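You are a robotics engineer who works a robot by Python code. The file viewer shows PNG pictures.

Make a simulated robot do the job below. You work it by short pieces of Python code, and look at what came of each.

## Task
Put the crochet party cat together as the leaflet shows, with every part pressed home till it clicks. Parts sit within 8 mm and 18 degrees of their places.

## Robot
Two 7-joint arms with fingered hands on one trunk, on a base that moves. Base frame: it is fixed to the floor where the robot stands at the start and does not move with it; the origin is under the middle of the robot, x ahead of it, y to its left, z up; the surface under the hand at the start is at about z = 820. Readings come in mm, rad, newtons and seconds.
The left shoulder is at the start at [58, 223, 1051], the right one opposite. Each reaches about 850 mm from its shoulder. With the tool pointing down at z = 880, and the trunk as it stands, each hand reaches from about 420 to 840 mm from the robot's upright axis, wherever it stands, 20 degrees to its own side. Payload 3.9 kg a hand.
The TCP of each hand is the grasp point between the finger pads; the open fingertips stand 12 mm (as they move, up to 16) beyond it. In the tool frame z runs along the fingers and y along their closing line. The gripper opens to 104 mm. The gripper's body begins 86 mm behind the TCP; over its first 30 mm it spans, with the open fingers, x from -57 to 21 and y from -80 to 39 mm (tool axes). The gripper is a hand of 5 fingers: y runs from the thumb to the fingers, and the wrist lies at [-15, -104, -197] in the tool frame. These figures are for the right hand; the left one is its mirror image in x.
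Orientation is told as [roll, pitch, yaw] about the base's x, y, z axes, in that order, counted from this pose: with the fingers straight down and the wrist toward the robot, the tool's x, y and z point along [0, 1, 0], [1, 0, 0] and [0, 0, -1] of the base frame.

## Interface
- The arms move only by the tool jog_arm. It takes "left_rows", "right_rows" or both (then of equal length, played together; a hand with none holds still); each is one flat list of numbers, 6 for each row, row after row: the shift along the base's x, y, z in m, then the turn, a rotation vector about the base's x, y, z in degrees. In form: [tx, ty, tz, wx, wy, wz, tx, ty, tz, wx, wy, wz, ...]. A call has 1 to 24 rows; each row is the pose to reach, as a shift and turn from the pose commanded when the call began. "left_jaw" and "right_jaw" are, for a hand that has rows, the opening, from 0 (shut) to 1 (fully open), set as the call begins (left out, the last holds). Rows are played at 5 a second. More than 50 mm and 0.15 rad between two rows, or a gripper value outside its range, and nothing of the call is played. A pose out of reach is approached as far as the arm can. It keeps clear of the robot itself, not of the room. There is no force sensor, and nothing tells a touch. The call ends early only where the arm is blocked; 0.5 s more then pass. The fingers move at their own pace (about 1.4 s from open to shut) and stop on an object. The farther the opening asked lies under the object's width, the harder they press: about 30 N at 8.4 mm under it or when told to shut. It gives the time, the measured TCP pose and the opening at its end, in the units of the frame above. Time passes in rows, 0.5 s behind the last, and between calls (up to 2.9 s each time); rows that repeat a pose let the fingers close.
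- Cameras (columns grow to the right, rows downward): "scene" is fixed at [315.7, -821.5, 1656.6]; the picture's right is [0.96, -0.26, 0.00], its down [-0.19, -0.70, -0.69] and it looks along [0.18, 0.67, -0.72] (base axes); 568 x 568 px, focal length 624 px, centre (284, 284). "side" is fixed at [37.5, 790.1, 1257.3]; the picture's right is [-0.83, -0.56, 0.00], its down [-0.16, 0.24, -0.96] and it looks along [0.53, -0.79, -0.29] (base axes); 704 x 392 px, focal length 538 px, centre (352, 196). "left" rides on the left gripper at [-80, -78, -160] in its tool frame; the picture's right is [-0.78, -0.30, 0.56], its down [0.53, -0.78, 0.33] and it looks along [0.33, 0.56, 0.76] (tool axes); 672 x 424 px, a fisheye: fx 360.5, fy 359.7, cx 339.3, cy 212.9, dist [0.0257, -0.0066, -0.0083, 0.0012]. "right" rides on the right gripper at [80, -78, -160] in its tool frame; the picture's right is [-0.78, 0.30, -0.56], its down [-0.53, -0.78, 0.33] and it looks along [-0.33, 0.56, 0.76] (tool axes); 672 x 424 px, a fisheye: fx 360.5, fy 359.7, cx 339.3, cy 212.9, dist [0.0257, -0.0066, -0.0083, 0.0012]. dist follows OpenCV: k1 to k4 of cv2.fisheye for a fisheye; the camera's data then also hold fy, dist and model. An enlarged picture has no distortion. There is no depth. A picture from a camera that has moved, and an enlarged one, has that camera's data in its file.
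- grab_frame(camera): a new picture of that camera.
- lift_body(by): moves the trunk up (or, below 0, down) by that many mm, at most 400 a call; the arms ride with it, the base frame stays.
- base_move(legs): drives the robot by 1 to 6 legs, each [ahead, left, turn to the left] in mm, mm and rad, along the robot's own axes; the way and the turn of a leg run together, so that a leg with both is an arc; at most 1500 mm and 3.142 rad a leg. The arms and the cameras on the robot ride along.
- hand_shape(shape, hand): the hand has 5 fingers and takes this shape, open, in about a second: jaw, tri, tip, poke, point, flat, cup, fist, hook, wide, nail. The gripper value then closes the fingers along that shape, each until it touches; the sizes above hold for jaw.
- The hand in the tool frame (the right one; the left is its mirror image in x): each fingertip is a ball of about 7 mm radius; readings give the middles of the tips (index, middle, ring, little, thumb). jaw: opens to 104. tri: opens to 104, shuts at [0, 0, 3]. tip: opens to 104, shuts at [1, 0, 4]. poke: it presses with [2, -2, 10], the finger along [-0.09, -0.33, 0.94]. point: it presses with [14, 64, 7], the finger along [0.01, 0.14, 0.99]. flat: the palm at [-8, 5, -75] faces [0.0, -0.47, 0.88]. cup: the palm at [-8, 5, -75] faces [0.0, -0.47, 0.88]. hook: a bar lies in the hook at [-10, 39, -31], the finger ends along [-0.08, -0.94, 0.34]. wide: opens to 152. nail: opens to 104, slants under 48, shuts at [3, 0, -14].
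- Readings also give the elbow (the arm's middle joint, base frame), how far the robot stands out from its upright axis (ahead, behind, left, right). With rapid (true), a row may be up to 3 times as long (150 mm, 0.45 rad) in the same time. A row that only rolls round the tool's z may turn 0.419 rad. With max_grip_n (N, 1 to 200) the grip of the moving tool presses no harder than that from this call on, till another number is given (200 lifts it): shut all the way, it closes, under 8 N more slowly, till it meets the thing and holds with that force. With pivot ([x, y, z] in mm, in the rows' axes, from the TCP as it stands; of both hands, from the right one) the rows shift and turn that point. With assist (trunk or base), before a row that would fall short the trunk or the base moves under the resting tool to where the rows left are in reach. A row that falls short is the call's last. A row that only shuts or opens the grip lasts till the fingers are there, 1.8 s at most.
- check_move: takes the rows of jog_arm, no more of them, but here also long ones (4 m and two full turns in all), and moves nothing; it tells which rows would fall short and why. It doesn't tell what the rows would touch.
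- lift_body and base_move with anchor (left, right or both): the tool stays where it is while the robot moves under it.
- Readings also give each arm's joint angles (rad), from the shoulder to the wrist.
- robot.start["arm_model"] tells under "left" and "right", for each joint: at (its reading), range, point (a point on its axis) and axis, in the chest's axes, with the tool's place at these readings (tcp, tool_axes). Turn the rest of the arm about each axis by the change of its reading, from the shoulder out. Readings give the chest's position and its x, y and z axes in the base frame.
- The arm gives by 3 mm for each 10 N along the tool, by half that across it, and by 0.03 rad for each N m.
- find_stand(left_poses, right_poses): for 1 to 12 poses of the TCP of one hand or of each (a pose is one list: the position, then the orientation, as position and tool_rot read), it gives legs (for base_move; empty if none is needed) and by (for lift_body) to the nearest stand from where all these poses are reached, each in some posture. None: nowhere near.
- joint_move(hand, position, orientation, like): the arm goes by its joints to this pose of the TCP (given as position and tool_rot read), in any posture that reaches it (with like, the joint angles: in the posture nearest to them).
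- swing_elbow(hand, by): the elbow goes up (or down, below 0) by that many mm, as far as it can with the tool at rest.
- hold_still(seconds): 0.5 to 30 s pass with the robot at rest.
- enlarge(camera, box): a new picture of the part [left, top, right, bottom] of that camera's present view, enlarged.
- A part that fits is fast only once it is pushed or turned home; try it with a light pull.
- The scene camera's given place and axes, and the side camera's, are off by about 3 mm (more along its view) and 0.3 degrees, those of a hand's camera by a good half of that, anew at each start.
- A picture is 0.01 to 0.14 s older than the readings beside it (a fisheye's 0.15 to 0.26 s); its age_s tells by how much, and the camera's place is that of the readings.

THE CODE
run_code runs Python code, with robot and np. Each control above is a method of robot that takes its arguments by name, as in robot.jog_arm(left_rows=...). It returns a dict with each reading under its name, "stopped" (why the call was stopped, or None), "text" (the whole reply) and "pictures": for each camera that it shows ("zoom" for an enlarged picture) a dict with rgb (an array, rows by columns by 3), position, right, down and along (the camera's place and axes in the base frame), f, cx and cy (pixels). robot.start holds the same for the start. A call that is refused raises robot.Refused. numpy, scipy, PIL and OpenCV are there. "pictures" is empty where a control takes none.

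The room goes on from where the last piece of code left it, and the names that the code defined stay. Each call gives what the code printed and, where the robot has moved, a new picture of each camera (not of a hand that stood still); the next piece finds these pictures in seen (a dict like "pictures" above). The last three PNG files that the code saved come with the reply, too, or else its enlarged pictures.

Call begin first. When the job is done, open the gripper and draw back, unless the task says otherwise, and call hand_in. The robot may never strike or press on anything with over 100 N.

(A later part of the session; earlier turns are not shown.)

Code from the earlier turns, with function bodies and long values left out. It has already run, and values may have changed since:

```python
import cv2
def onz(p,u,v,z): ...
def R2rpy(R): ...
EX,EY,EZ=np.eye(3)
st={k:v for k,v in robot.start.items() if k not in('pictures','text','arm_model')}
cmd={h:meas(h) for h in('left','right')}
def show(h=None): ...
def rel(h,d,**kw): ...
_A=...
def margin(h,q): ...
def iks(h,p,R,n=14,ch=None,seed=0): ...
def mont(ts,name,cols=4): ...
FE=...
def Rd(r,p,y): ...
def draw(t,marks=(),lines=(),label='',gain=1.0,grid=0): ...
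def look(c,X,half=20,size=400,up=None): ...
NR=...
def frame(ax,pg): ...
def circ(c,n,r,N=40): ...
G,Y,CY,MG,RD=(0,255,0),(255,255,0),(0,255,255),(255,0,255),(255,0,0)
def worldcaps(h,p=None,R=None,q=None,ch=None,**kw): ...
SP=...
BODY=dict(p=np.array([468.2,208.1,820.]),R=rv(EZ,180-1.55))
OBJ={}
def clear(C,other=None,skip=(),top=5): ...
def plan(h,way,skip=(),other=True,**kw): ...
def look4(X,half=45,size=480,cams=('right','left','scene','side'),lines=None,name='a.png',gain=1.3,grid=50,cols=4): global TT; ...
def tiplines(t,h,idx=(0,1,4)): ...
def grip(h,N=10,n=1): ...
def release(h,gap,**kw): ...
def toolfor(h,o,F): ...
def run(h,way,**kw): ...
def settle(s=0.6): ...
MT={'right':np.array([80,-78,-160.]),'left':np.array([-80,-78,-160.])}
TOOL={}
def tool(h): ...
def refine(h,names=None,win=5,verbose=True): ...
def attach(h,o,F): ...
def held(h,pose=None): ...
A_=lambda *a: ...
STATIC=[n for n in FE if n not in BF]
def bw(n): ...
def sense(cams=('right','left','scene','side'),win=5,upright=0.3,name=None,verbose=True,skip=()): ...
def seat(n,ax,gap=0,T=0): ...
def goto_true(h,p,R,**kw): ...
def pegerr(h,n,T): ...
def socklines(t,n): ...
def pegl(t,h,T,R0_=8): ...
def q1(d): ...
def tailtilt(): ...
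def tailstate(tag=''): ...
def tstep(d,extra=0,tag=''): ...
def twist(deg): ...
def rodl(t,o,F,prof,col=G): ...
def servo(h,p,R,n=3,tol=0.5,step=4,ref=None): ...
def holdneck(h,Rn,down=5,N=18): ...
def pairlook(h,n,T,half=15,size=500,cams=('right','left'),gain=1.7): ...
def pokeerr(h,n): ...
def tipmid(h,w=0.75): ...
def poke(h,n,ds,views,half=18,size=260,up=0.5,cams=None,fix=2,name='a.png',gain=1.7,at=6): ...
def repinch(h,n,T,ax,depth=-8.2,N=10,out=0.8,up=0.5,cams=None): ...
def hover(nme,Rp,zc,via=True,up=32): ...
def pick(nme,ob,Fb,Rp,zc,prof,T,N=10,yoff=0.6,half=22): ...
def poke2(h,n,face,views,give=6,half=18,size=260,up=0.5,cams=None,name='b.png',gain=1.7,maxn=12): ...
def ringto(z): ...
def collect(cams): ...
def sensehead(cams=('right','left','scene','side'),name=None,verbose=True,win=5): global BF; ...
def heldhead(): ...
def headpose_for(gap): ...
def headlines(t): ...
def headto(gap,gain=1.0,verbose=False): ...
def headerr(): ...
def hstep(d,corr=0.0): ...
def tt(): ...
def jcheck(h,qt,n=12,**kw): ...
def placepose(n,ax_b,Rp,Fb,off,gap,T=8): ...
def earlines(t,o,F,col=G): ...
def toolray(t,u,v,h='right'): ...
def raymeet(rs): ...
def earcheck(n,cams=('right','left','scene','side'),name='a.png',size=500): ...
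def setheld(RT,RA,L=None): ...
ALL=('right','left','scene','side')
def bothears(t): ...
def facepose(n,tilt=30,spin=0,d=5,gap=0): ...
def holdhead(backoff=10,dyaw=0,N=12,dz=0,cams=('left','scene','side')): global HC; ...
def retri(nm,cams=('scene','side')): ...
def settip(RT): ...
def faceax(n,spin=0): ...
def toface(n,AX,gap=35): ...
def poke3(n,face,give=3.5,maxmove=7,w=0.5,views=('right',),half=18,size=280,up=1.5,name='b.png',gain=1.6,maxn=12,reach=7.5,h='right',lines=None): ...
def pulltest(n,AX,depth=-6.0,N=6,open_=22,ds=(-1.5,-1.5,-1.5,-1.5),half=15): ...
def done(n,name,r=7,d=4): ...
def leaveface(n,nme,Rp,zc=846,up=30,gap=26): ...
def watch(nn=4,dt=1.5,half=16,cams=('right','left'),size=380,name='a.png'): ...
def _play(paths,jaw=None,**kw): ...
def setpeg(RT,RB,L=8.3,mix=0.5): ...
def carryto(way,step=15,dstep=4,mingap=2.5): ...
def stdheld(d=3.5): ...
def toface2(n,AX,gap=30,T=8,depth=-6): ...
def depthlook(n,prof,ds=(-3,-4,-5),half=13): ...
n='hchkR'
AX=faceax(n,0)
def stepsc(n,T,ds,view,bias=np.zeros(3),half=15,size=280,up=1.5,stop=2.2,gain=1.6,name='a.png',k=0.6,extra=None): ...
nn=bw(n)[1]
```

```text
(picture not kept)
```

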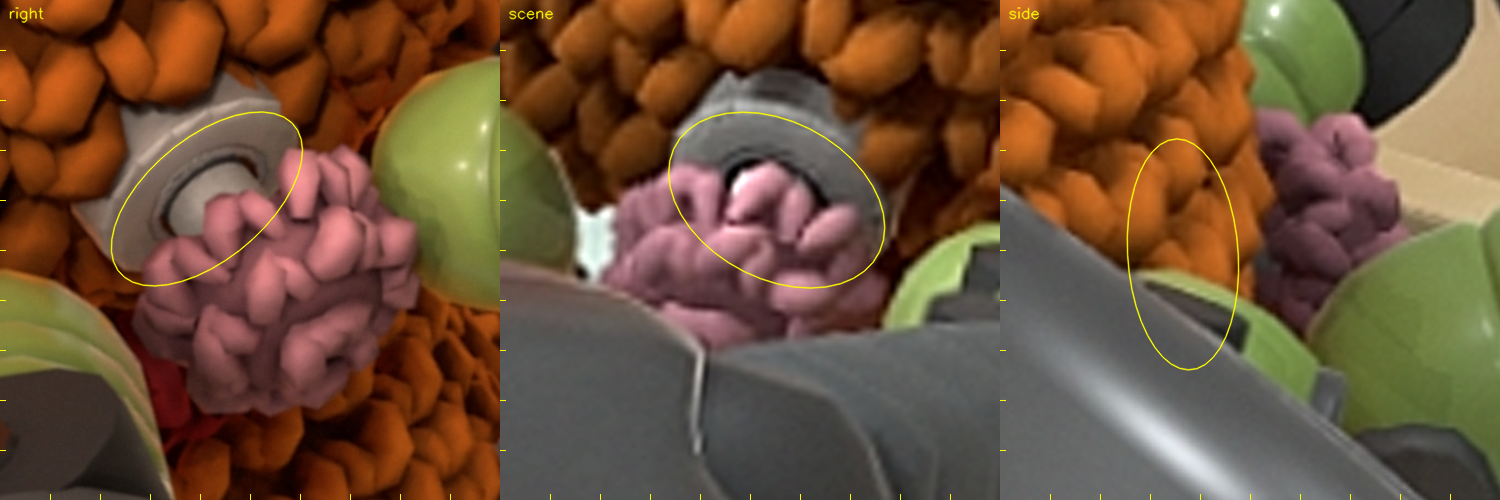

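```python
release('right',20);rel('right',nn*21,step=5);grip('right',8);settle();sense(upright=1.5,skip=(n,),verbose=False);pokeerr('right',n)
poke3(n,12,maxn=14,views=('right','side'))
```

```text
right gap 0.0 [[2.8, 1.8, 4.6], [-9.2, -2.6, -53.5], [-24.8, -7.1, -61.3], [-36.4, -7.1, -66.8], [-0.3, -8.3, 4.5]]
tips 25.6 out, lateral [-0.83  0.5  -0.38]
tips out 21.0 lat 0.8 give -0.4 socket moved 0.0 left hand 0.0
tips out 19.6 lat 1.1 give 0.3 socket moved 0.0 left hand -0.0
tips out 17.5 lat 0.6 give -0.1 socket moved 0.3 left hand 0.2
tips out 17.8 lat 0.6 give 1.6 socket moved 0.8 left hand 0.5
tips out 15.1 lat 0.4 give 0.8 socket moved 1.0 left hand 0.8
tips out 14.8 lat 0.2 give 1.1 socket moved 2.3 left hand 1.5
tips out 15.2 lat 1.0 give 2.8 socket moved 3.1 left hand 2.0
tips out 15.5 lat 1.2 give 3.6 socket moved 3.8 left hand 2.3
at 1901 s; pictures: scene, right, side, b.png, z.png
```

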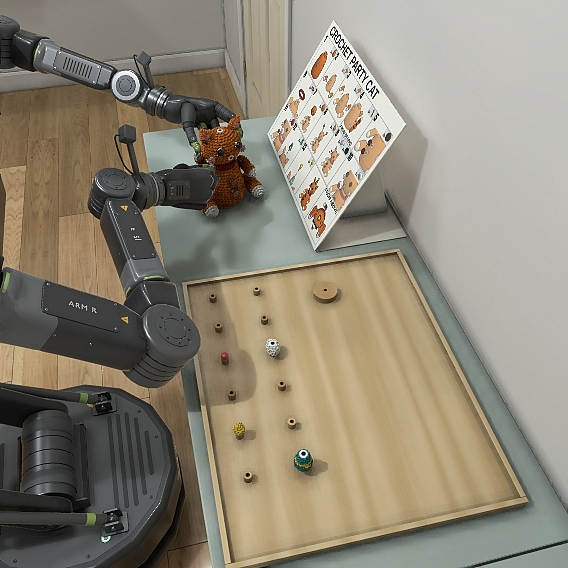

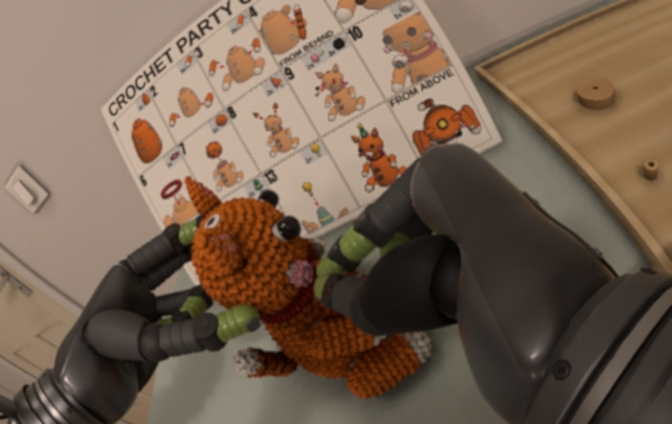

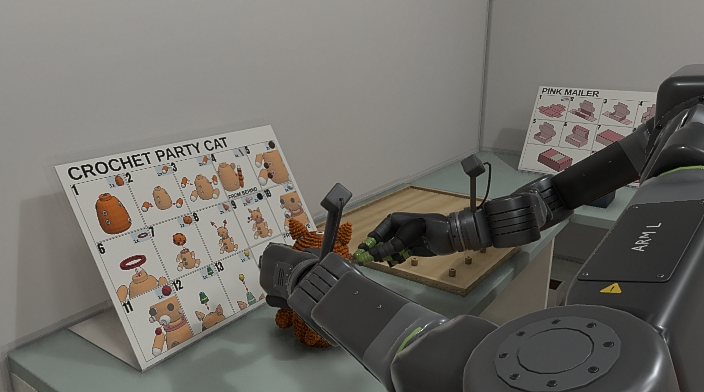

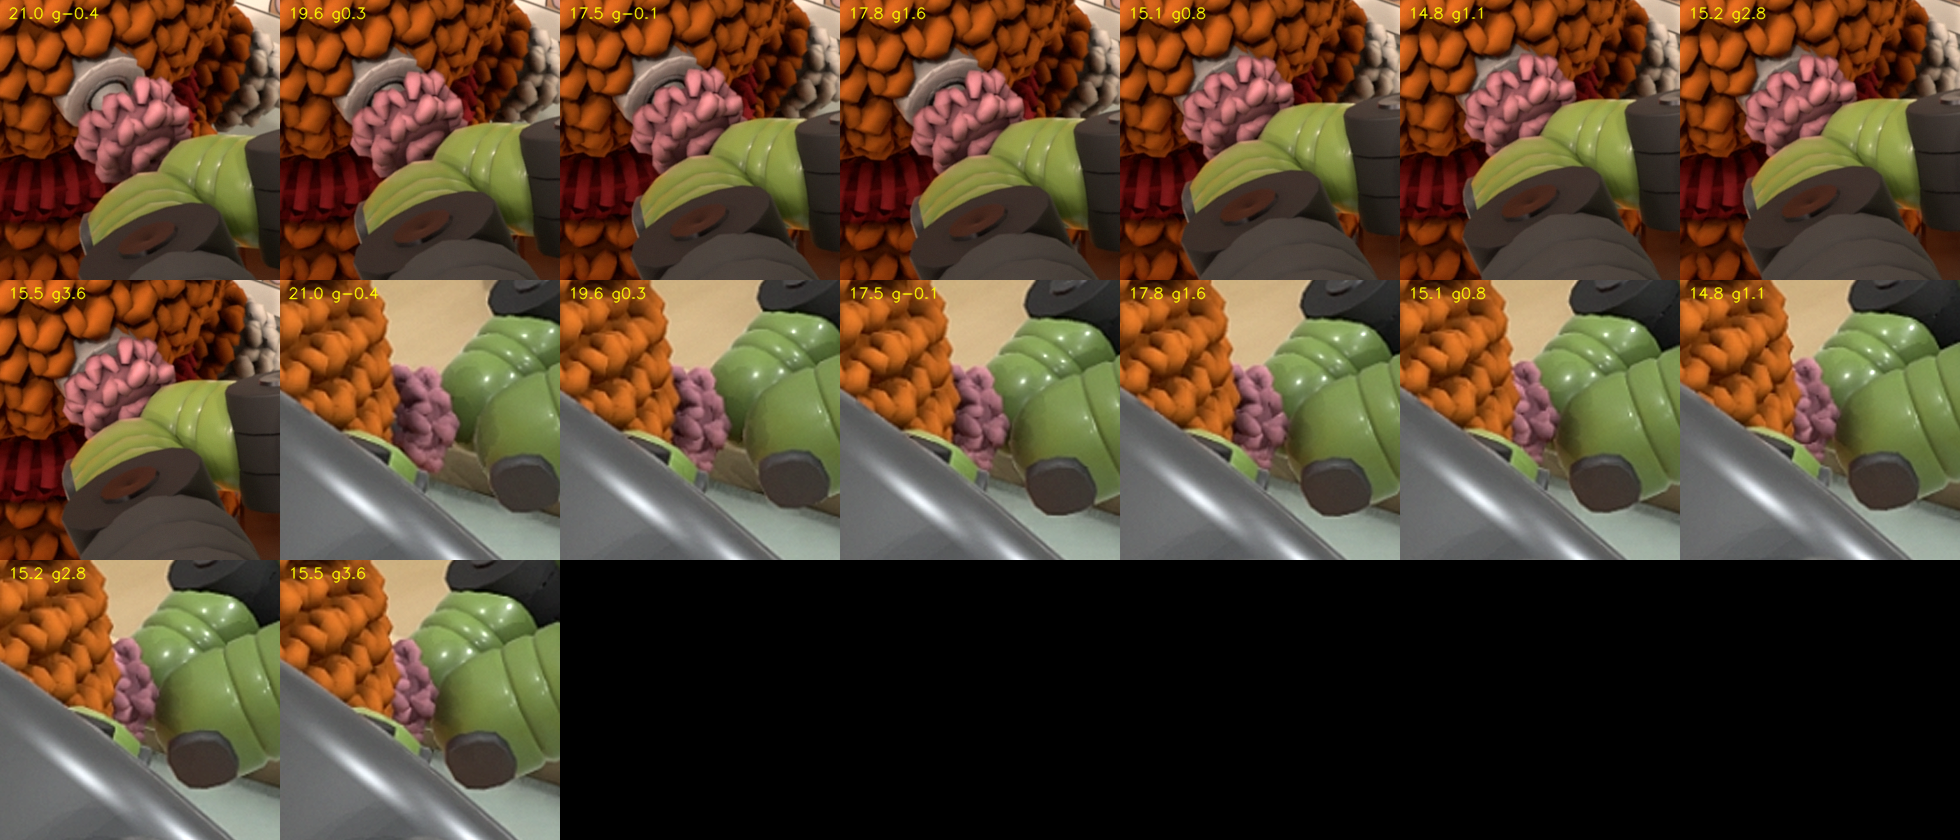

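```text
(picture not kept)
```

```python
stdheld(3.0);pulltest(n,AX,depth=-5.5,N=6,open_=20,ds=(-1.5,-1.5,-1.3))
```

```text
final err [-0.01  0.02  0.21]
right gap 9.3 [[0.7, 11.6, 3.8], [-8.2, -3.3, -54.8], [-26.0, -6.5, -62.0], [-35.7, -6.3, -68.0], [0.7, -13.5, 2.9]]
right gap 8.5 [[0.7, 11.6, 3.8], [-8.1, -3.0, -58.2], [-24.7, -3.4, -64.2], [-36.8, -4.2, -70.4], [0.4, -13.1, 3.0]]
cmd -4.5 gap -4.50 socket moved 0.01 hand lag -0.00 grip 8.5
cmd -3.0 gap -4.40 socket moved -0.54 hand lag -0.85 grip 8.5
cmd -1.5 gap -4.71 socket moved -1.11 hand lag -2.10 grip 8.5
cmd -0.2 gap -2.30 socket moved -0.99 hand lag -1.10 grip 8.2
at 1913 s; pictures: scene, right, side, z.png, a.png
```

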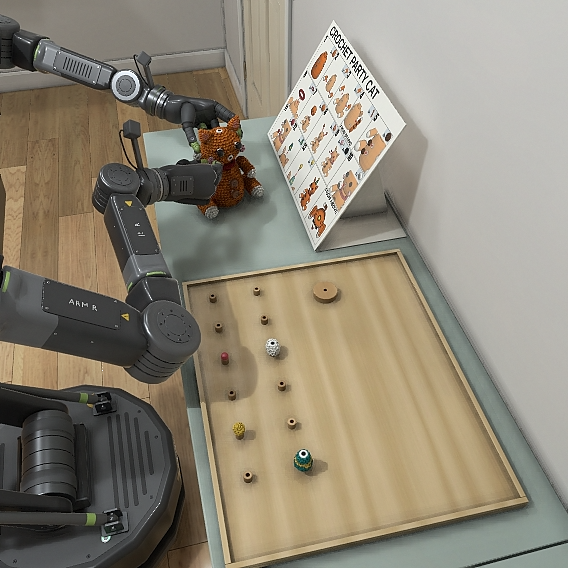

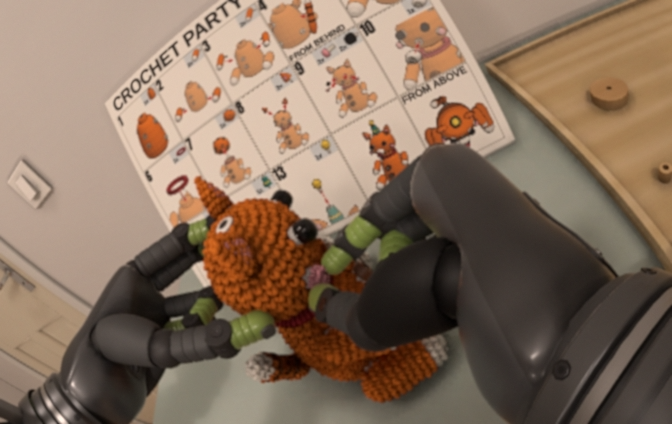

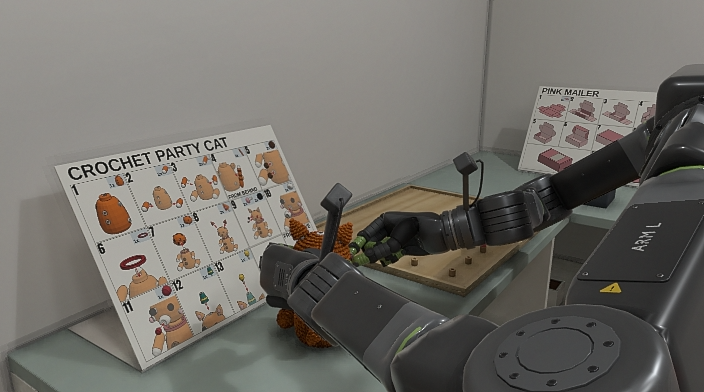

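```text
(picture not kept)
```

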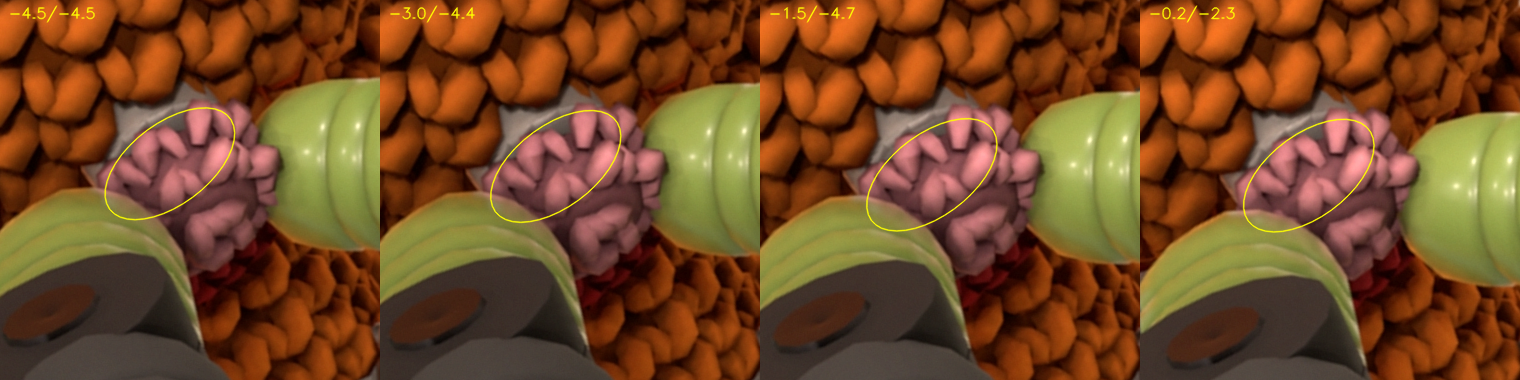

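```python
done(n,'chkR');release('right',26);nn=bw(n)[1];rel('right',nn*15,step=8)
c0,Ra=cmd['right'];Rv=Rd(10,0,20);pv=A_(*SP['muz'][:2],1080)-Rv@MT['right']
way=[(c0+nn*40+[0,0,10],Ra),([450,-20,970],Rd(25,0,-5)),(pv,Rv)];plan('right',way);run('right',way);settle();refine('right');show('right')
Xm=SP['muz']
look4(Xm-[0,0,7],half=22,size=600,cams=('right','scene','side'),gain=1.2,lines=lambda t:[(np.array([Xm-[15,0,0],Xm+[15,0,0]]),G),(np.array([Xm-[0,15,0],Xm+[0,15,0]]),CY),(circ(Xm-[0,0,15.3],EZ,6.35),Y)])
for ps in (-90,-60,-30,0,30,60,75,90):
    Rp=Rd(-30,0,ps);pp=Xm-[0,0,8]-3.7*Rp[:,2];qs=iks('right',pp,Rp,n=8)
    print(ps,[(np.round(q,1).tolist(),round(margin('right',q),2)) for q in qs if q[5]<0][:1],clear(worldcaps('right',pp,Rp,None,gap=36,shape='tip'),None,('muz',),2))
n='hmuz'
for sp in (-45,-30,0,30,45,60,90):
    p,R=facepose(n,30,sp,7);qs=[q for q in iks('right',p,R,n=8) if q[5]<0]
    print('spin',sp,[(np.round(q,1).tolist(),round(margin('right',q),2)) for q in qs[:1]],clear(worldcaps('right',p,R,qs[0] if qs else None,gap=30,shape='tip'),worldcaps('left'),(),3))
```

```text
right [419.04 132.11 945.43] ik True mg 0.39 [(29.0, 'cat_chkR', 't4'), (33.6, 'cat_eyeR', 't0'), (37.1, 'cat_head', 't0'), (43.1, 'rim', 'elbow')]
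right [450. -20. 970.] ik True mg 0.27 [(59.3, 'rim', 'elbow'), (62.9, 'cat_chkR', 't4'), (67.9, 'cat_eyeR', 't0'), (69.9, 'cat_armR', 't4')]
right [ 556.81 -234.81  908.54] ik True mg 0.36 [(67.4, 'muz', 't4'), (71.0, 'tray', 't0'), (77.0, 'table', 't0'), (109.5, 'rim', 't0')]
every row is in reach
refine right ['muz'] dx [ 0.01 -0.08 -0.   -0.03 -0.    0.05] res [0.01]
right p [ 557.6 -234.9  908.3] err [ 0.79 -0.09 -0.24] rerr [0.24 0.09 0.11] gap 26.2 q [ 1.41  0.98 -1.39  1.64  1.4  -0.91  0.38]
-90 [([1.7, 0.3, -2.1, 1.2, 1.7, -1.9, 2.2], 0.09)] [(15.2, 'tray', 't4'), (21.2, 'table', 't4')]
-60 [([1.7, 0.3, -2.1, 1.5, 1.4, -1.8, 2.0], 0.19)] [(15.2, 'tray', 't4'), (21.2, 'table', 't4')]
-30 [([1.7, 0.4, -2.1, 1.8, 1.1, -1.8, 1.7], 0.25)] [(15.2, 'tray', 't4'), (21.2, 'table', 't4')]
0 [([1.5, 0.7, -1.8, 2.0, 0.6, -1.7, 1.3], 0.31)] [(15.2, 'tray', 't4'), (21.2, 'table', 't4')]
30 [([0.3, 0.4, -0.4, 2.2, 0.1, -1.6, -0.2], 0.33)] [(15.2, 'tray', 't4'), (21.2, 'table', 't4')]
60 [([0.4, 0.8, -0.4, 2.2, 0.7, -1.2, -0.5], 0.35)] [(15.2, 'tray', 't4'), (21.2, 'table', 't4')]
75 [([0.4, 0.9, -0.5, 2.1, 1.0, -1.0, -0.8], 0.43)] [(15.2, 'tray', 't4'), (21.2, 'table', 't4')]
90 [([0.6, 1.0, -0.7, 2.0, 1.4, -0.9, -1.1], 0.54)] [(15.2, 'tray', 't4'), (21.2, 'table', 't4')]
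spin -45 [([1.0, 0.3, -1.5, 1.4, -2.1, -0.4, -2.4], 0.6)] [(-1.8, 'cat_eyeL', 't0'), (2.9, 'cat_head', 't0'), (7.8, 'rim', 'wr')]
spin -30 [([1.0, 0.3, -1.4, 1.5, -2.1, -0.1, -2.2], 0.72)] [(-1.0, 'cat_eyeL', 't0'), (2.8, 'cat_head', 't0'), (13.3, 'cat_chkR', 't4')]
spin 0 [([1.0, 0.2, -1.1, 1.5, 1.4, -0.5, 0.9], 0.64)] [(3.5, 'cat_head', 't4'), (6.9, 'cat_eyeR', 't4'), (7.3, 'cat_eyeL', 't0')]
spin 30 [([1.1, 0.1, -1.1, 1.2, 1.6, -1.0, 1.0], 0.51)] [(-1.2, 'cat_eyeR', 't4'), (2.7, 'cat_head', 't4'), (13.4, 'cat_chkL', 't0')]
spin 45 [([1.2, 0.0, -1.1, 1.0, 1.7, -1.2, 1.1], 0.42)] [(-1.9, 'cat_eyeR', 't4'), (2.8, 'cat_head', 't4'), (11.1, 'cat_ring', 't0')]
spin 60 [([1.3, -0.1, -1.1, 0.7, 1.8, -1.4, 1.1], 0.29)] [(0.5, 'cat_eyeR', 't4'), (3.3, 'cat_head', 't4'), (7.8, 'cat_ring', 't0')]
spin 90 [] [(3.9, 'cat_ring', 't0'), (4.1, 'cat_head', 't4'), (4.2, 'leaflet', 'cam')]
at 1921 s; pictures: scene, right, side, a.png
```

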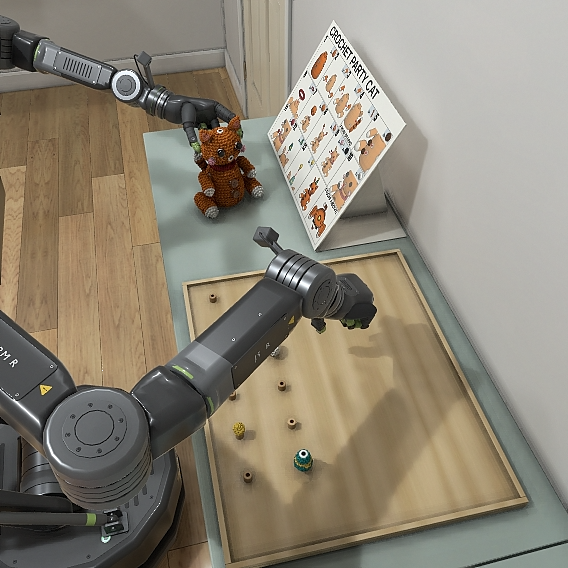

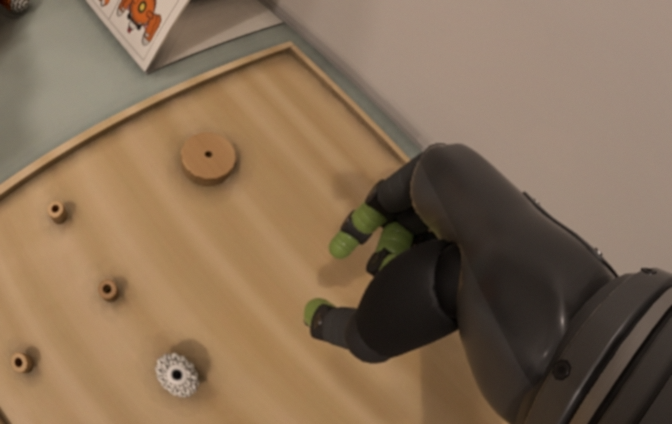

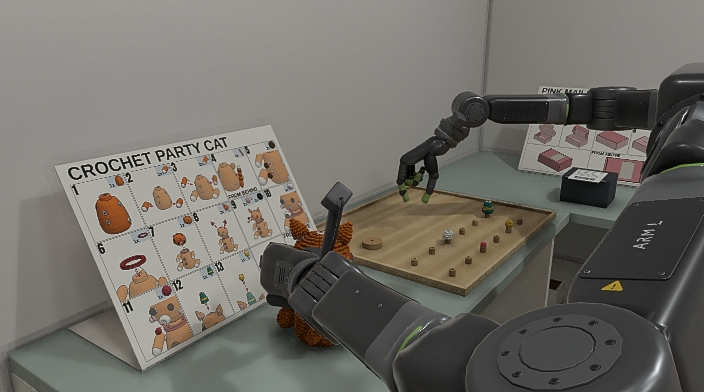

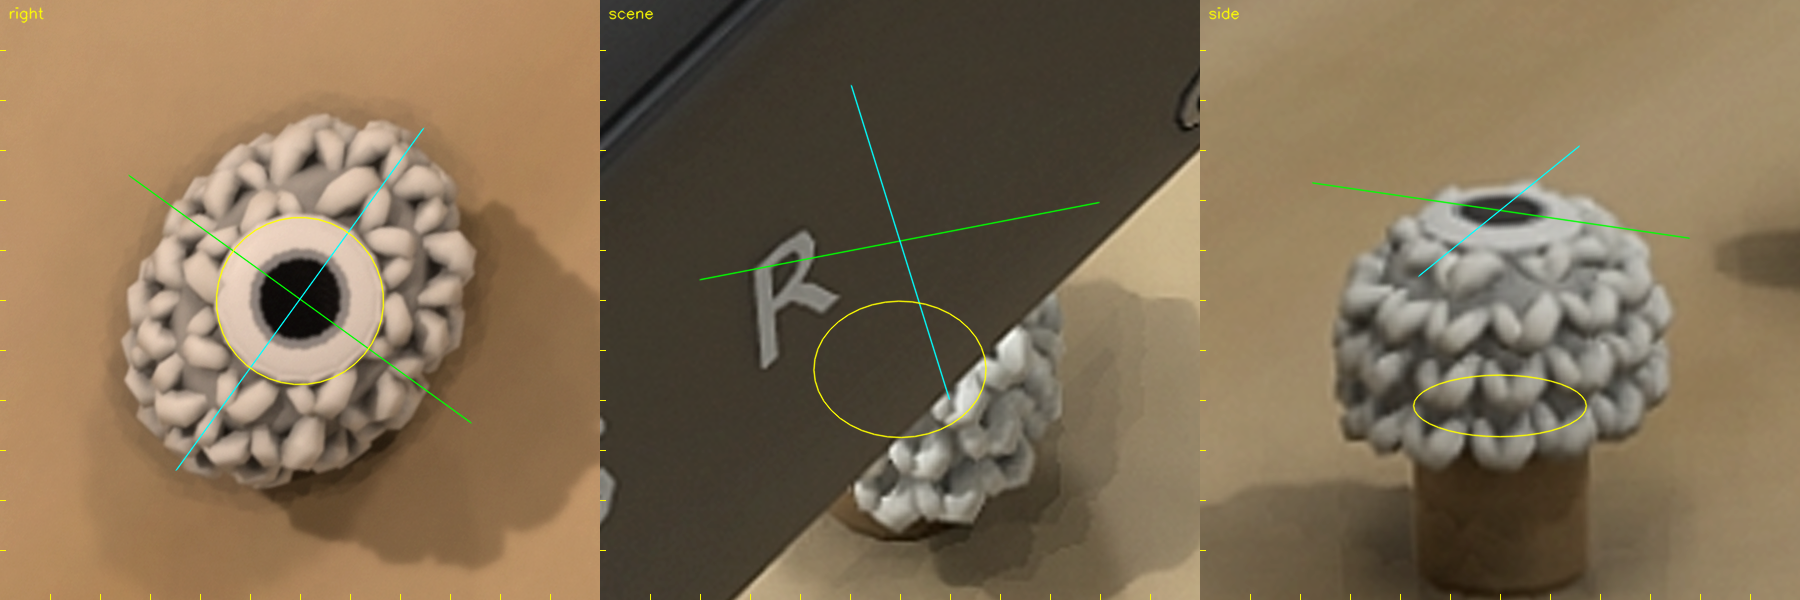

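```python
t=TT['right'];im=t['rgb'].astype(float);msk=((im[...,2]/(im[...,0]+1)>0.74)|(im.sum(2)<110)).astype(np.uint8)
msk=cv2.morphologyEx(msk,cv2.MORPH_CLOSE,np.ones((15,15),np.uint8));cs,_=cv2.findContours(msk,cv2.RETR_EXTERNAL,cv2.CHAIN_APPROX_NONE);c_=max(cs,key=cv2.contourArea)[:,0,:]
Pw=np.array([onz(t,u,v,847) for u,v in c_[::4]])[:,:2];e_=cv2.fitEllipse(Pw.astype(np.float32));print(e_)
for r in (-30,-20,-10):
    Rp=Rd(r,0,-90);pp=Xm-[0,0,9]-3.7*Rp[:,2];way=[([500,-200,950],Rd(-5,0,-40)),(pp+[0,0,60],Rp),(pp,Rp)];q=plan('right',way,skip=('muz',),gap=44,shape='tip');print(r,np.round(q,2))
    p,R=facepose('hmuz',-r,0,7);qs=[q for q in iks('right',p,R,n=8) if q[5]<0]
    print('   place',[(np.round(q,1).tolist(),round(margin('right',q),2)) for q in qs[:1]],clear(worldcaps('right',p,R,qs[0] if qs else None,gap=34,shape='tip'),worldcaps('left'),(),4))
print(_A['right']['rg'])
```

```text
((465.7806701660156, -213.7677001953125), (22.638586044311523, 28.4489688873291), 2.4794719219207764)
right [ 500. -200.  950.] ik True mg 0.12 [(77.0, 'tray', 't0'), (83.0, 'table', 't0'), (121.1, 'nose', 't4'), (161.5, 'rim', 't4')]
right [ 467.93 -213.56  910.76] ik True mg 0.00 [(74.2, 'tray', 't4'), (80.2, 'table', 't4'), (88.3, 'nose', 't4'), (129.0, 'leaflet', 'cam')]
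right [ 467.93 -213.56  850.76] ik True mg 0.03 [(14.2, 'tray', 't4'), (20.2, 'table', 't4'), (66.9, 'nose', 't4'), (111.6, 'rim', 't4')]
every row is in reach
-30 [ 1.7   0.27 -2.11  1.15  1.72 -1.92  2.2 ]
   place [([1.0, 0.2, -1.1, 1.5, 1.4, -0.5, 0.9], 0.64)] [(4.2, 'cat_head', 't4'), (7.0, 'cat_eyeR', 't4'), (7.5, 'cat_eyeL', 't0'), (9.0, 'cat_chkR', 't4')]
right [ 500. -200.  950.] ik True mg 0.12 [(77.0, 'tray', 't0'), (83.0, 'table', 't0'), (121.1, 'nose', 't4'), (161.5, 'rim', 't4')]
right [ 467.34 -213.56  911.03] ik True mg 0.00 [(74.2, 'tray', 't4'), (80.2, 'table', 't4'), (88.2, 'nose', 't4'), (130.3, 'rim', 't4')]
right [ 467.34 -213.56  851.03] ik True mg 0.03 [(14.2, 'tray', 't4'), (20.2, 'table', 't4'), (66.8, 'nose', 't4'), (109.9, 'rim', 'f3')]
every row is in reach
-20 [ 1.67  0.38 -1.96  1.35  1.55 -1.91  2.4 ]
   place [([0.8, 0.2, -0.9, 1.4, 1.6, -0.6, 0.6], 0.58)] [(4.2, 'cat_head', 't4'), (7.1, 'cat_eyeR', 't4'), (7.6, 'cat_eyeL', 't0'), (9.0, 'cat_chkR', 't4')]
right [ 500. -200.  950.] ik True mg 0.12 [(77.0, 'tray', 't0'), (83.0, 'table', 't0'), (121.1, 'nose', 't4'), (161.5, 'rim', 't4')]
right [ 466.72 -213.56  911.2 ] ik True mg 0.00 [(74.2, 'tray', 't4'), (80.2, 'table', 't4'), (88.2, 'nose', 't4'), (130.2, 'rim', 't4')]
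right [ 466.72 -213.56  851.2 ] ik True mg 0.03 [(14.2, 'tray', 't4'), (20.2, 'table', 't4'), (59.2, 'nose', 'f2'), (99.5, 'rim', 'f3')]
every row is in reach
-10 [ 1.63  0.47 -1.86  1.53  1.4  -1.91  2.57]
   place [([0.7, 0.1, -0.7, 1.3, 1.7, -0.6, 0.4], 0.48)] [(4.3, 'cat_head', 't4'), (7.3, 'cat_eyeR', 't4'), (7.6, 'cat_eyeL', 't0'), (9.0, 'cat_chkR', 't4')]
[[-1.15  2.97]
 [-0.4   2.57]
 [-2.57  2.57]
 [ 0.03  2.51]
 [-2.86  2.86]
 [-2.01  2.01]
 [-3.    3.  ]]
at 1921 s; pictures: scene, side
```

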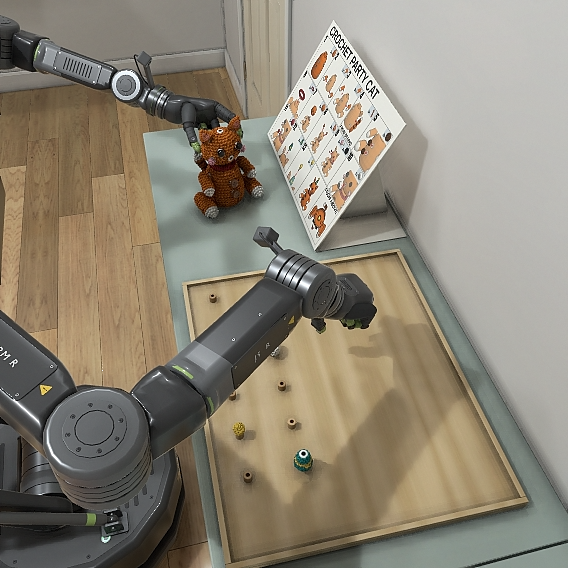

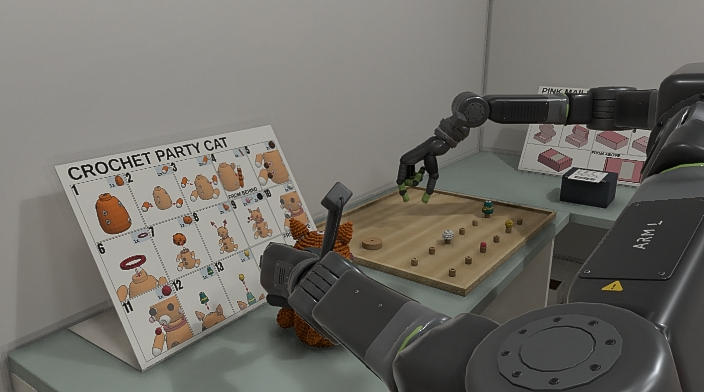

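```python
Rp=Rd(-30,0,-87.5);ob=A_(465.9,-213.7,841.3);pp=A_(ob[0],ob[1],847.8)-3.7*Rp[:,2]
way=[([500,-205,925],Rd(-5,0,-40)),(pp+[0,0,48],Rd(-25,0,-75)),(pp+[0,0,28],Rp)];plan('right',way,gap=46,shape='tip')
release('right',46);run('right',way,dstep=5);settle();refine('right');show('right')
Fm=frame(-Rp[:,1],-EZ)
def muzl(t,o,F,col=G):
    th=np.linspace(0,2*np.pi,48);return [(o+F[:,1]*d+np.outer(a*np.cos(th),F[:,0])+np.outer(b*np.sin(th),F[:,2]),col) for d,a,b in ((-1,13.6,11),(-7,14.2,11.3),(-15.3,3,3))]
look4(ob+[0,0,7],half=24,size=500,cams=ALL,gain=1.3,lines=lambda t:muzl(t,ob,Fm))
```

```text
right [ 500. -205.  925.] ik True mg 0.15 [(55.6, 'muz', 't4'), (73.4, 'tray', 't0'), (79.4, 'table', 't0'), (104.3, 'nose', 't4')]
right [ 467.75 -213.62  899.  ] ik True mg 0.00 [(38.6, 'muz', 't4'), (62.3, 'tray', 't4'), (68.3, 'table', 't4'), (75.3, 'nose', 't4')]
right [ 467.75 -213.62  879.  ] ik True mg 0.00 [(22.5, 'muz', 't4'), (42.4, 'tray', 't4'), (48.4, 'table', 't4'), (71.6, 'nose', 't4')]
every row is in reach
refine right ['muz', 'hat'] dx [ 0.56 -1.47  1.06 -1.42  0.    0.15] res [0.04 0.06]
right p [ 467.4 -214.7  878. ] err [-0.35 -1.08 -1.  ] rerr [0.11 0.03 0.35] gap 45.3 q [ 1.8   0.29 -2.14  1.24  1.76 -1.93  2.18]
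at 1928 s; pictures: scene, right, side, a.png
```

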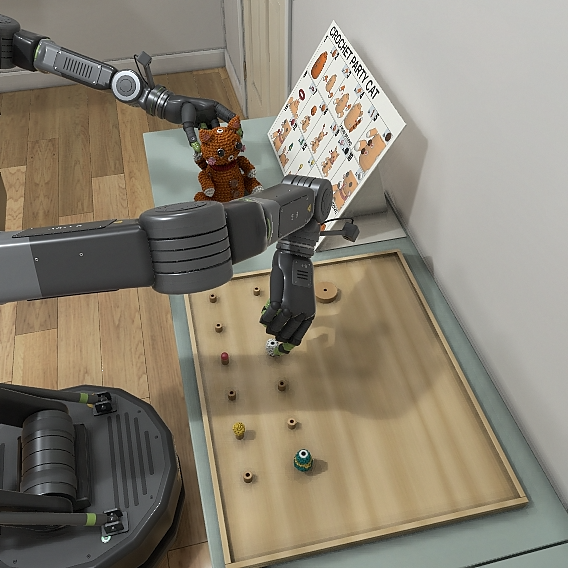

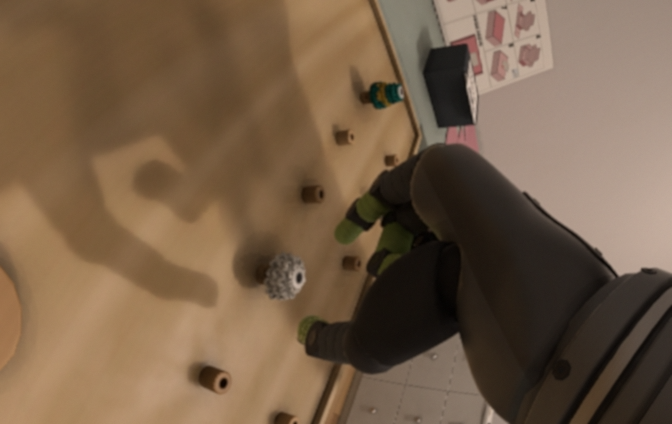

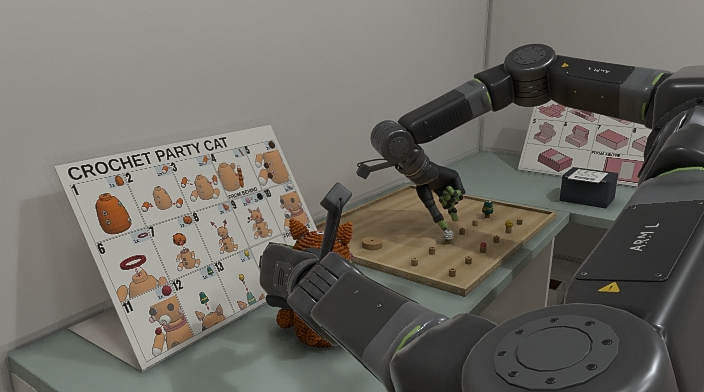

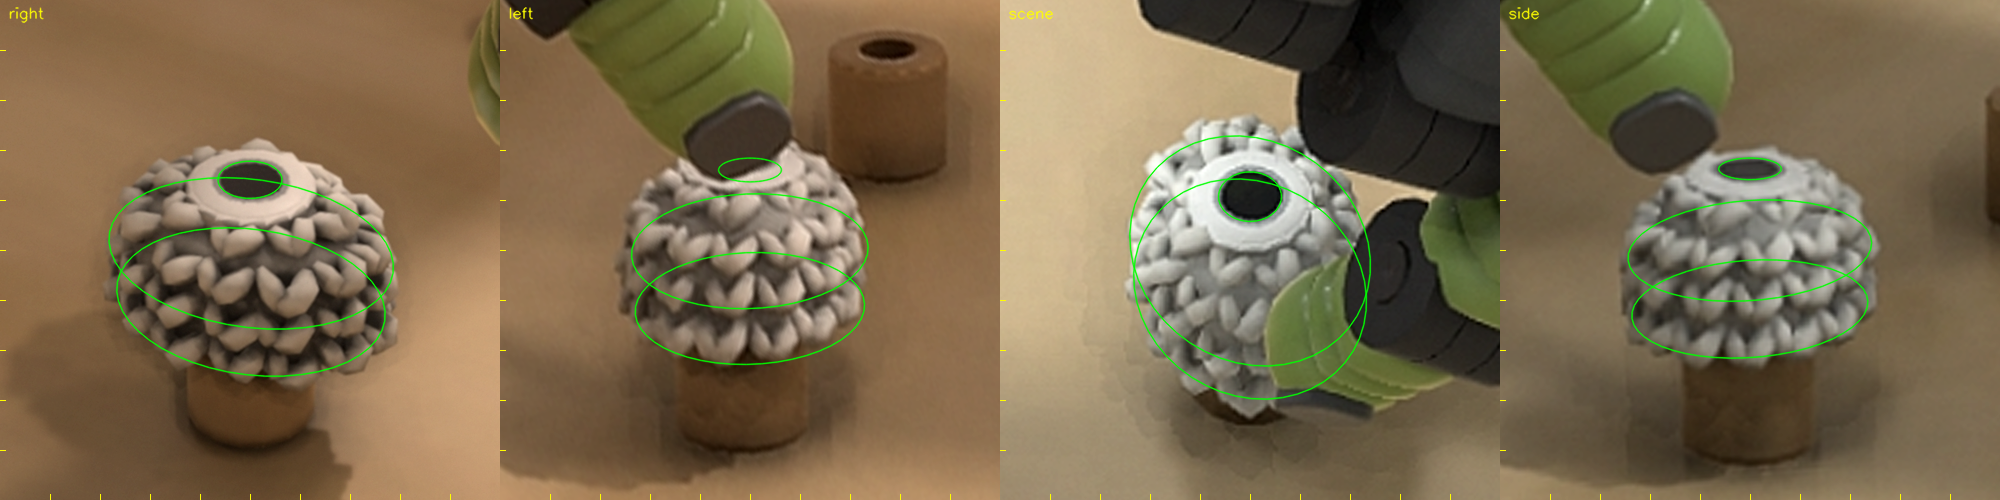

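```python
def pick2(nme,ob,Fb,Rp,zc,lines,N=6,yoff=1.0,half=22,idx=(0,4),lift=14):
    pp=A_(ob[0],ob[1],zc)-3.7*Rp[:,2]+yoff*Rp[:,1]
    goto_true('right',pp+[0,0,14],Rp,step=8,dstep=3);settle();refine('right',verbose=False)
    servo('right',pp,Rp)
    if nme in STATIC: STATIC.remove(nme);FE.pop(nme,None);NR.pop(nme,None)
    pt=TOOL['right'];grip('right',4);grip('right',N);settle()
    attach('right',ob,Fb);OBJ.pop(nme,None)
    look4(ob+[0,0,5],half=28,size=360,gain=1.5,cams=('right','scene','side'),lines=lambda t:lines(t,ob,Fb)+tiplines(t,'right',idx),name='b.png')
    rel('right',[0,0,6],step=2);rel('right',[0,0,lift],step=5);settle();refine('right',verbose=False);print(st['right_finger_gap'],st['right_fingertips'])
    o2,F2=held('right');look4(o2,half=half,size=480,gain=1.5,cams=ALL,lines=lambda t:lines(t,o2,F2)+pegl(t,'right',8,8))
pick2('muz',ob,Fm,Rp,846.6,muzl,N=7,yoff=1.5,half=22)
```

```text
final err [-0.53 -0.76  0.55]
right gap 20.3 [[0.3, 16.9, 5.5], [-7.8, -3.1, -53.8], [-24.3, -5.8, -61.6], [-37.1, -7.1, -67.8], [0.3, -22.2, 2.6]]
right gap 21.7 [[-0.4, 16.8, 4.1], [-8.0, -2.6, -58.5], [-25.0, -3.7, -65.9], [-37.6, -4.7, -70.1], [0.3, -22.2, 2.6]]
21.3 [[-0.4, 16.8, 4.1], [-8.0, -2.6, -58.5], [-25.0, -3.7, -65.9], [-37.6, -4.7, -70.1], [0.3, -22.2, 2.6]]
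at 1941 s; pictures: scene, right, side, b.png, a.png
```

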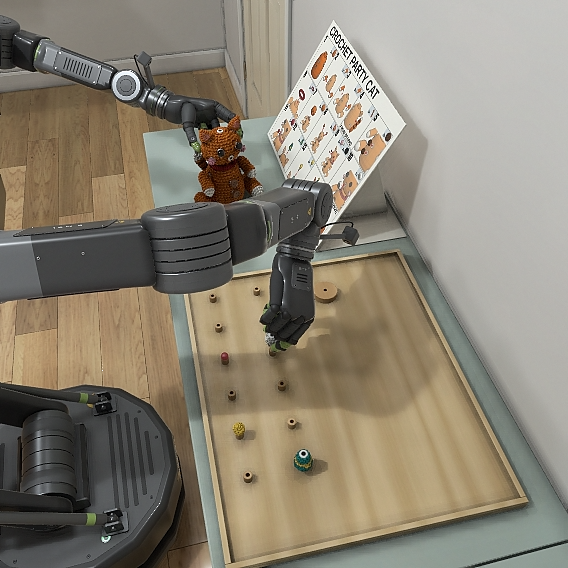

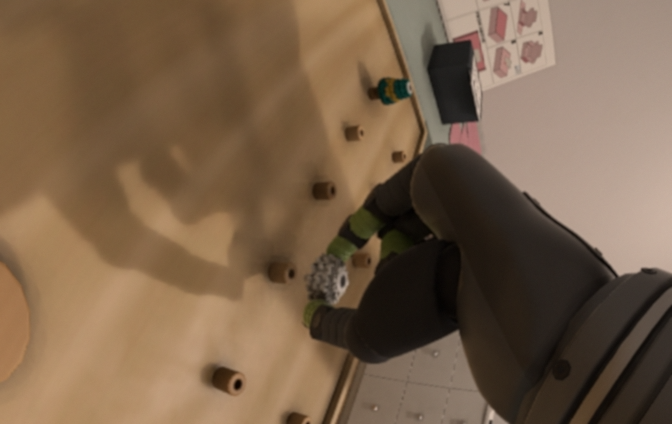

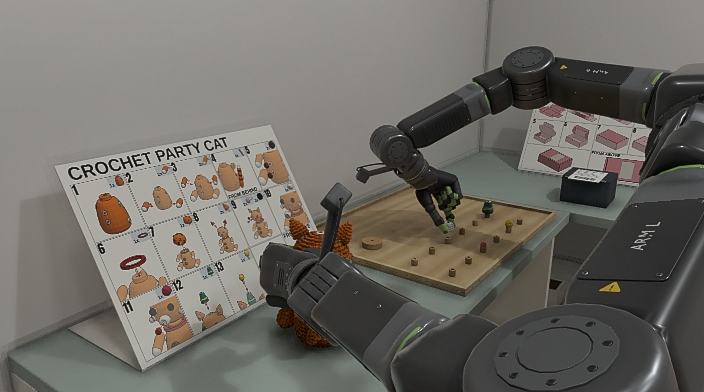

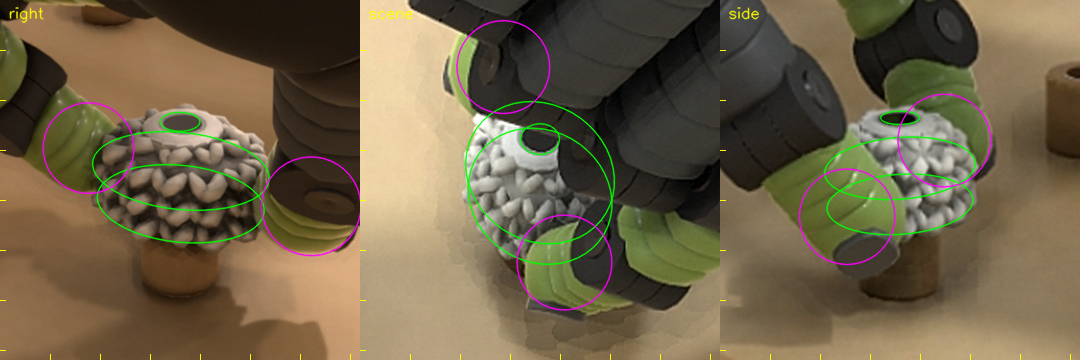

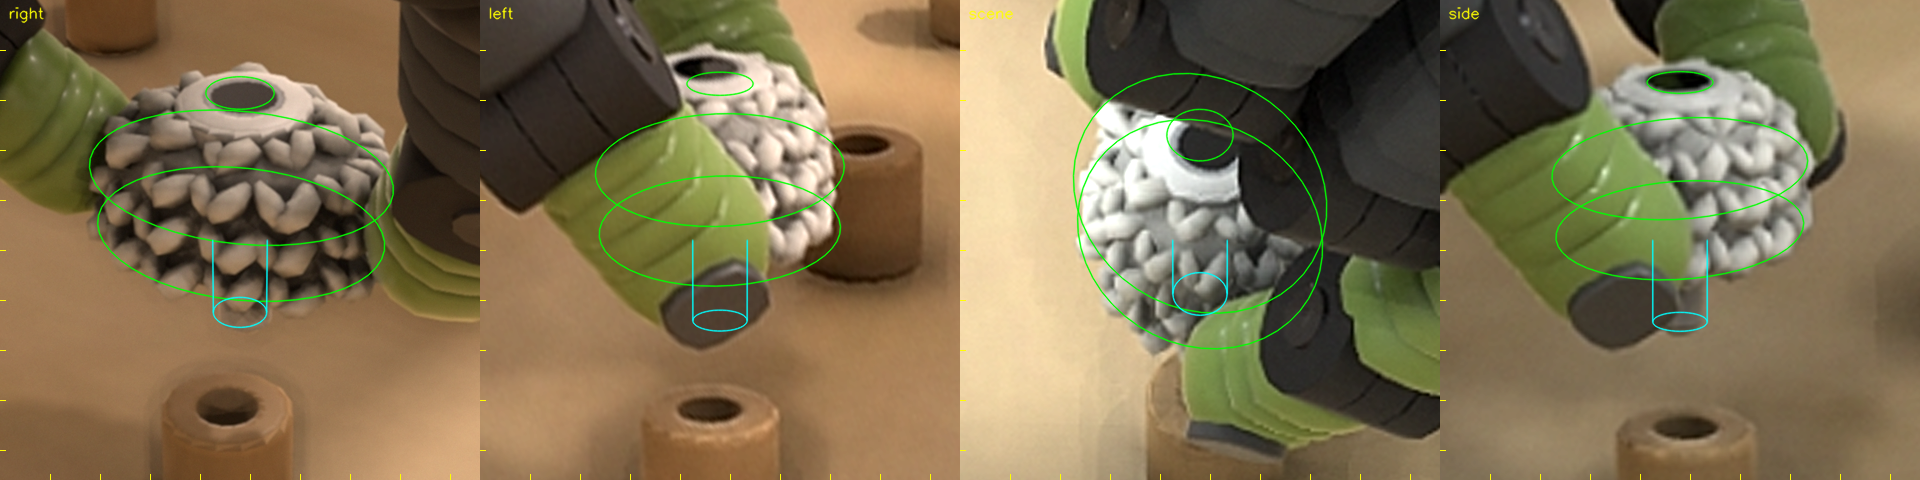

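```python
n='hmuz';sense(cams=('left','scene','side'),upright=1.0);AX=faceax(n,0)
p,R=toolfor('right',*seat(n,BODY['R']@AX,30,8));nn=bw(n)[1];print(p,np.degrees(R2rpy(R)));c0,Ra=cmd['right']
way=[(c0+[5,5,18],Rd(-25,0,-72)),([485,-170,915],Rd(-5,0,-35)),([500,-40,935],Rd(30,0,5)),(p+nn*45,R),(p,R)]
p2,R2=toolfor('right',*seat(n,BODY['R']@AX,-8,8));plan('right',way+[(p2,R2)])
carryto(way[:4],mingap=15);settle();sense(upright=1.0);show('right')
o2,F2=held('right');look4(o2,half=22,size=500,gain=1.3,cams=ALL,lines=lambda t:pegl(t,'right',8,8)+muzl(t,o2,F2))
```

```text
seen left:headtop scene:headtop scene:hmuz side:headtop +1 static
body [474.54 220.35 820.28] rpy [ -0.01  -0.02 -68.71] moved [ 1.   -0.9   0.2   0.05  0.03 -0.39] {'left': [-0.25, 2.02, -1.9]}
[506.02 145.76 937.17] [67.89  0.16 21.25]
right [ 472.05 -207.62  888.44] ik True mg 0.14 [(42.4, 'tray', 't0'), (48.4, 'table', 't0'), (70.3, 'nose', 't4'), (111.3, 'leaflet', 'cam')]
right [ 485. -170.  915.] ik True mg 0.26 [(56.3, 'tray', 't0'), (62.3, 'table', 't0'), (78.7, 'nose', 't4'), (120.9, 'rim', 't4')]
right [500. -40. 935.] ik True mg 0.45 [(80.2, 'tray', 't0'), (82.9, 'rim', 't0'), (86.2, 'table', 't0'), (113.3, 'nose', 't4')]
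right [522.21 104.24 930.92] ik True mg 0.17 [(61.1, 'leaflet', 'palm'), (77.7, 'cat_btnU', 't0'), (77.9, 'rim', 'palm'), (80.0, 'cat_eyeL', 't0')]
right [506.02 145.76 937.17] ik True mg 0.22 [(36.7, 'cat_eyeR', 't4'), (37.0, 'cat_eyeL', 't0'), (38.5, 'cat_head', 't0'), (44.6, 'cat_chkL', 't0')]
right [492.36 180.82 942.44] ik True mg 0.33 [(1.5, 'cat_head', 't0'), (6.5, 'cat_eyeR', 't4'), (7.2, 'cat_eyeL', 't0'), (10.9, 'cat_chkR', 't4')]
every row is in reach
22.5 [-0.4, 16.8, 4.1] [1.4, -21.3, 3.0]
21.6 [-0.4, 16.8, 4.1] [-0.4, -22.3, 3.3]
21.6 [-0.4, 16.8, 4.1] [-0.4, -22.3, 3.3]
21.5 [-0.4, 16.8, 4.1] [-0.4, -22.3, 3.3]
seen right:headtop right:hmuz left:headtop scene:headtop scene:hmuz +1 static
body [474.15 219.96 820.38] rpy [  0.    -0.06 -69.28] moved [-0.39 -0.39  0.1  -0.03 -0.02 -0.58] {'right': [-0.11, -1.02, -0.21], 'left': [-0.76, 2.38, -1.66]}
right p [520.7 104.8 930.5] err [-1.51  0.56 -0.42] rerr [ 0.17 -0.1   0.  ] gap 21.1 q [ 1.71  0.31 -2.25  1.41  1.12  0.4   1.89]
at 1953 s; pictures: scene, right, side, z.png, a.png
```

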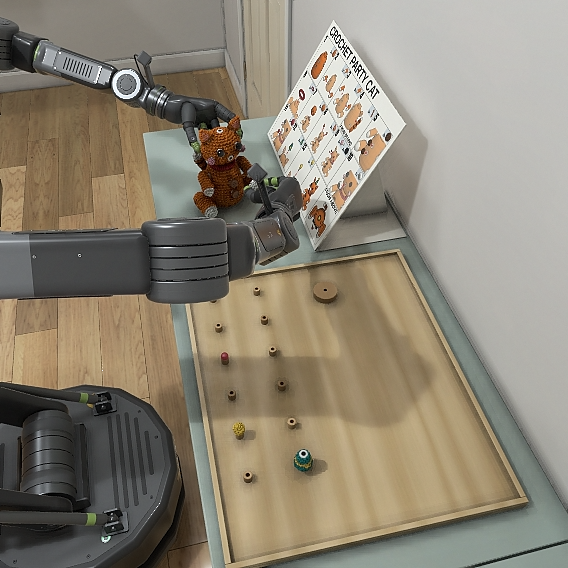

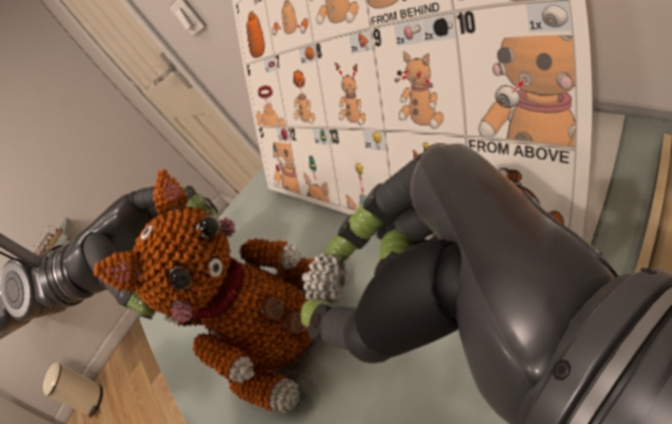

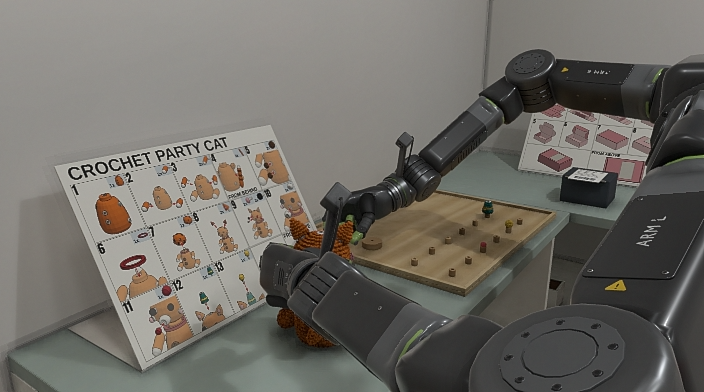

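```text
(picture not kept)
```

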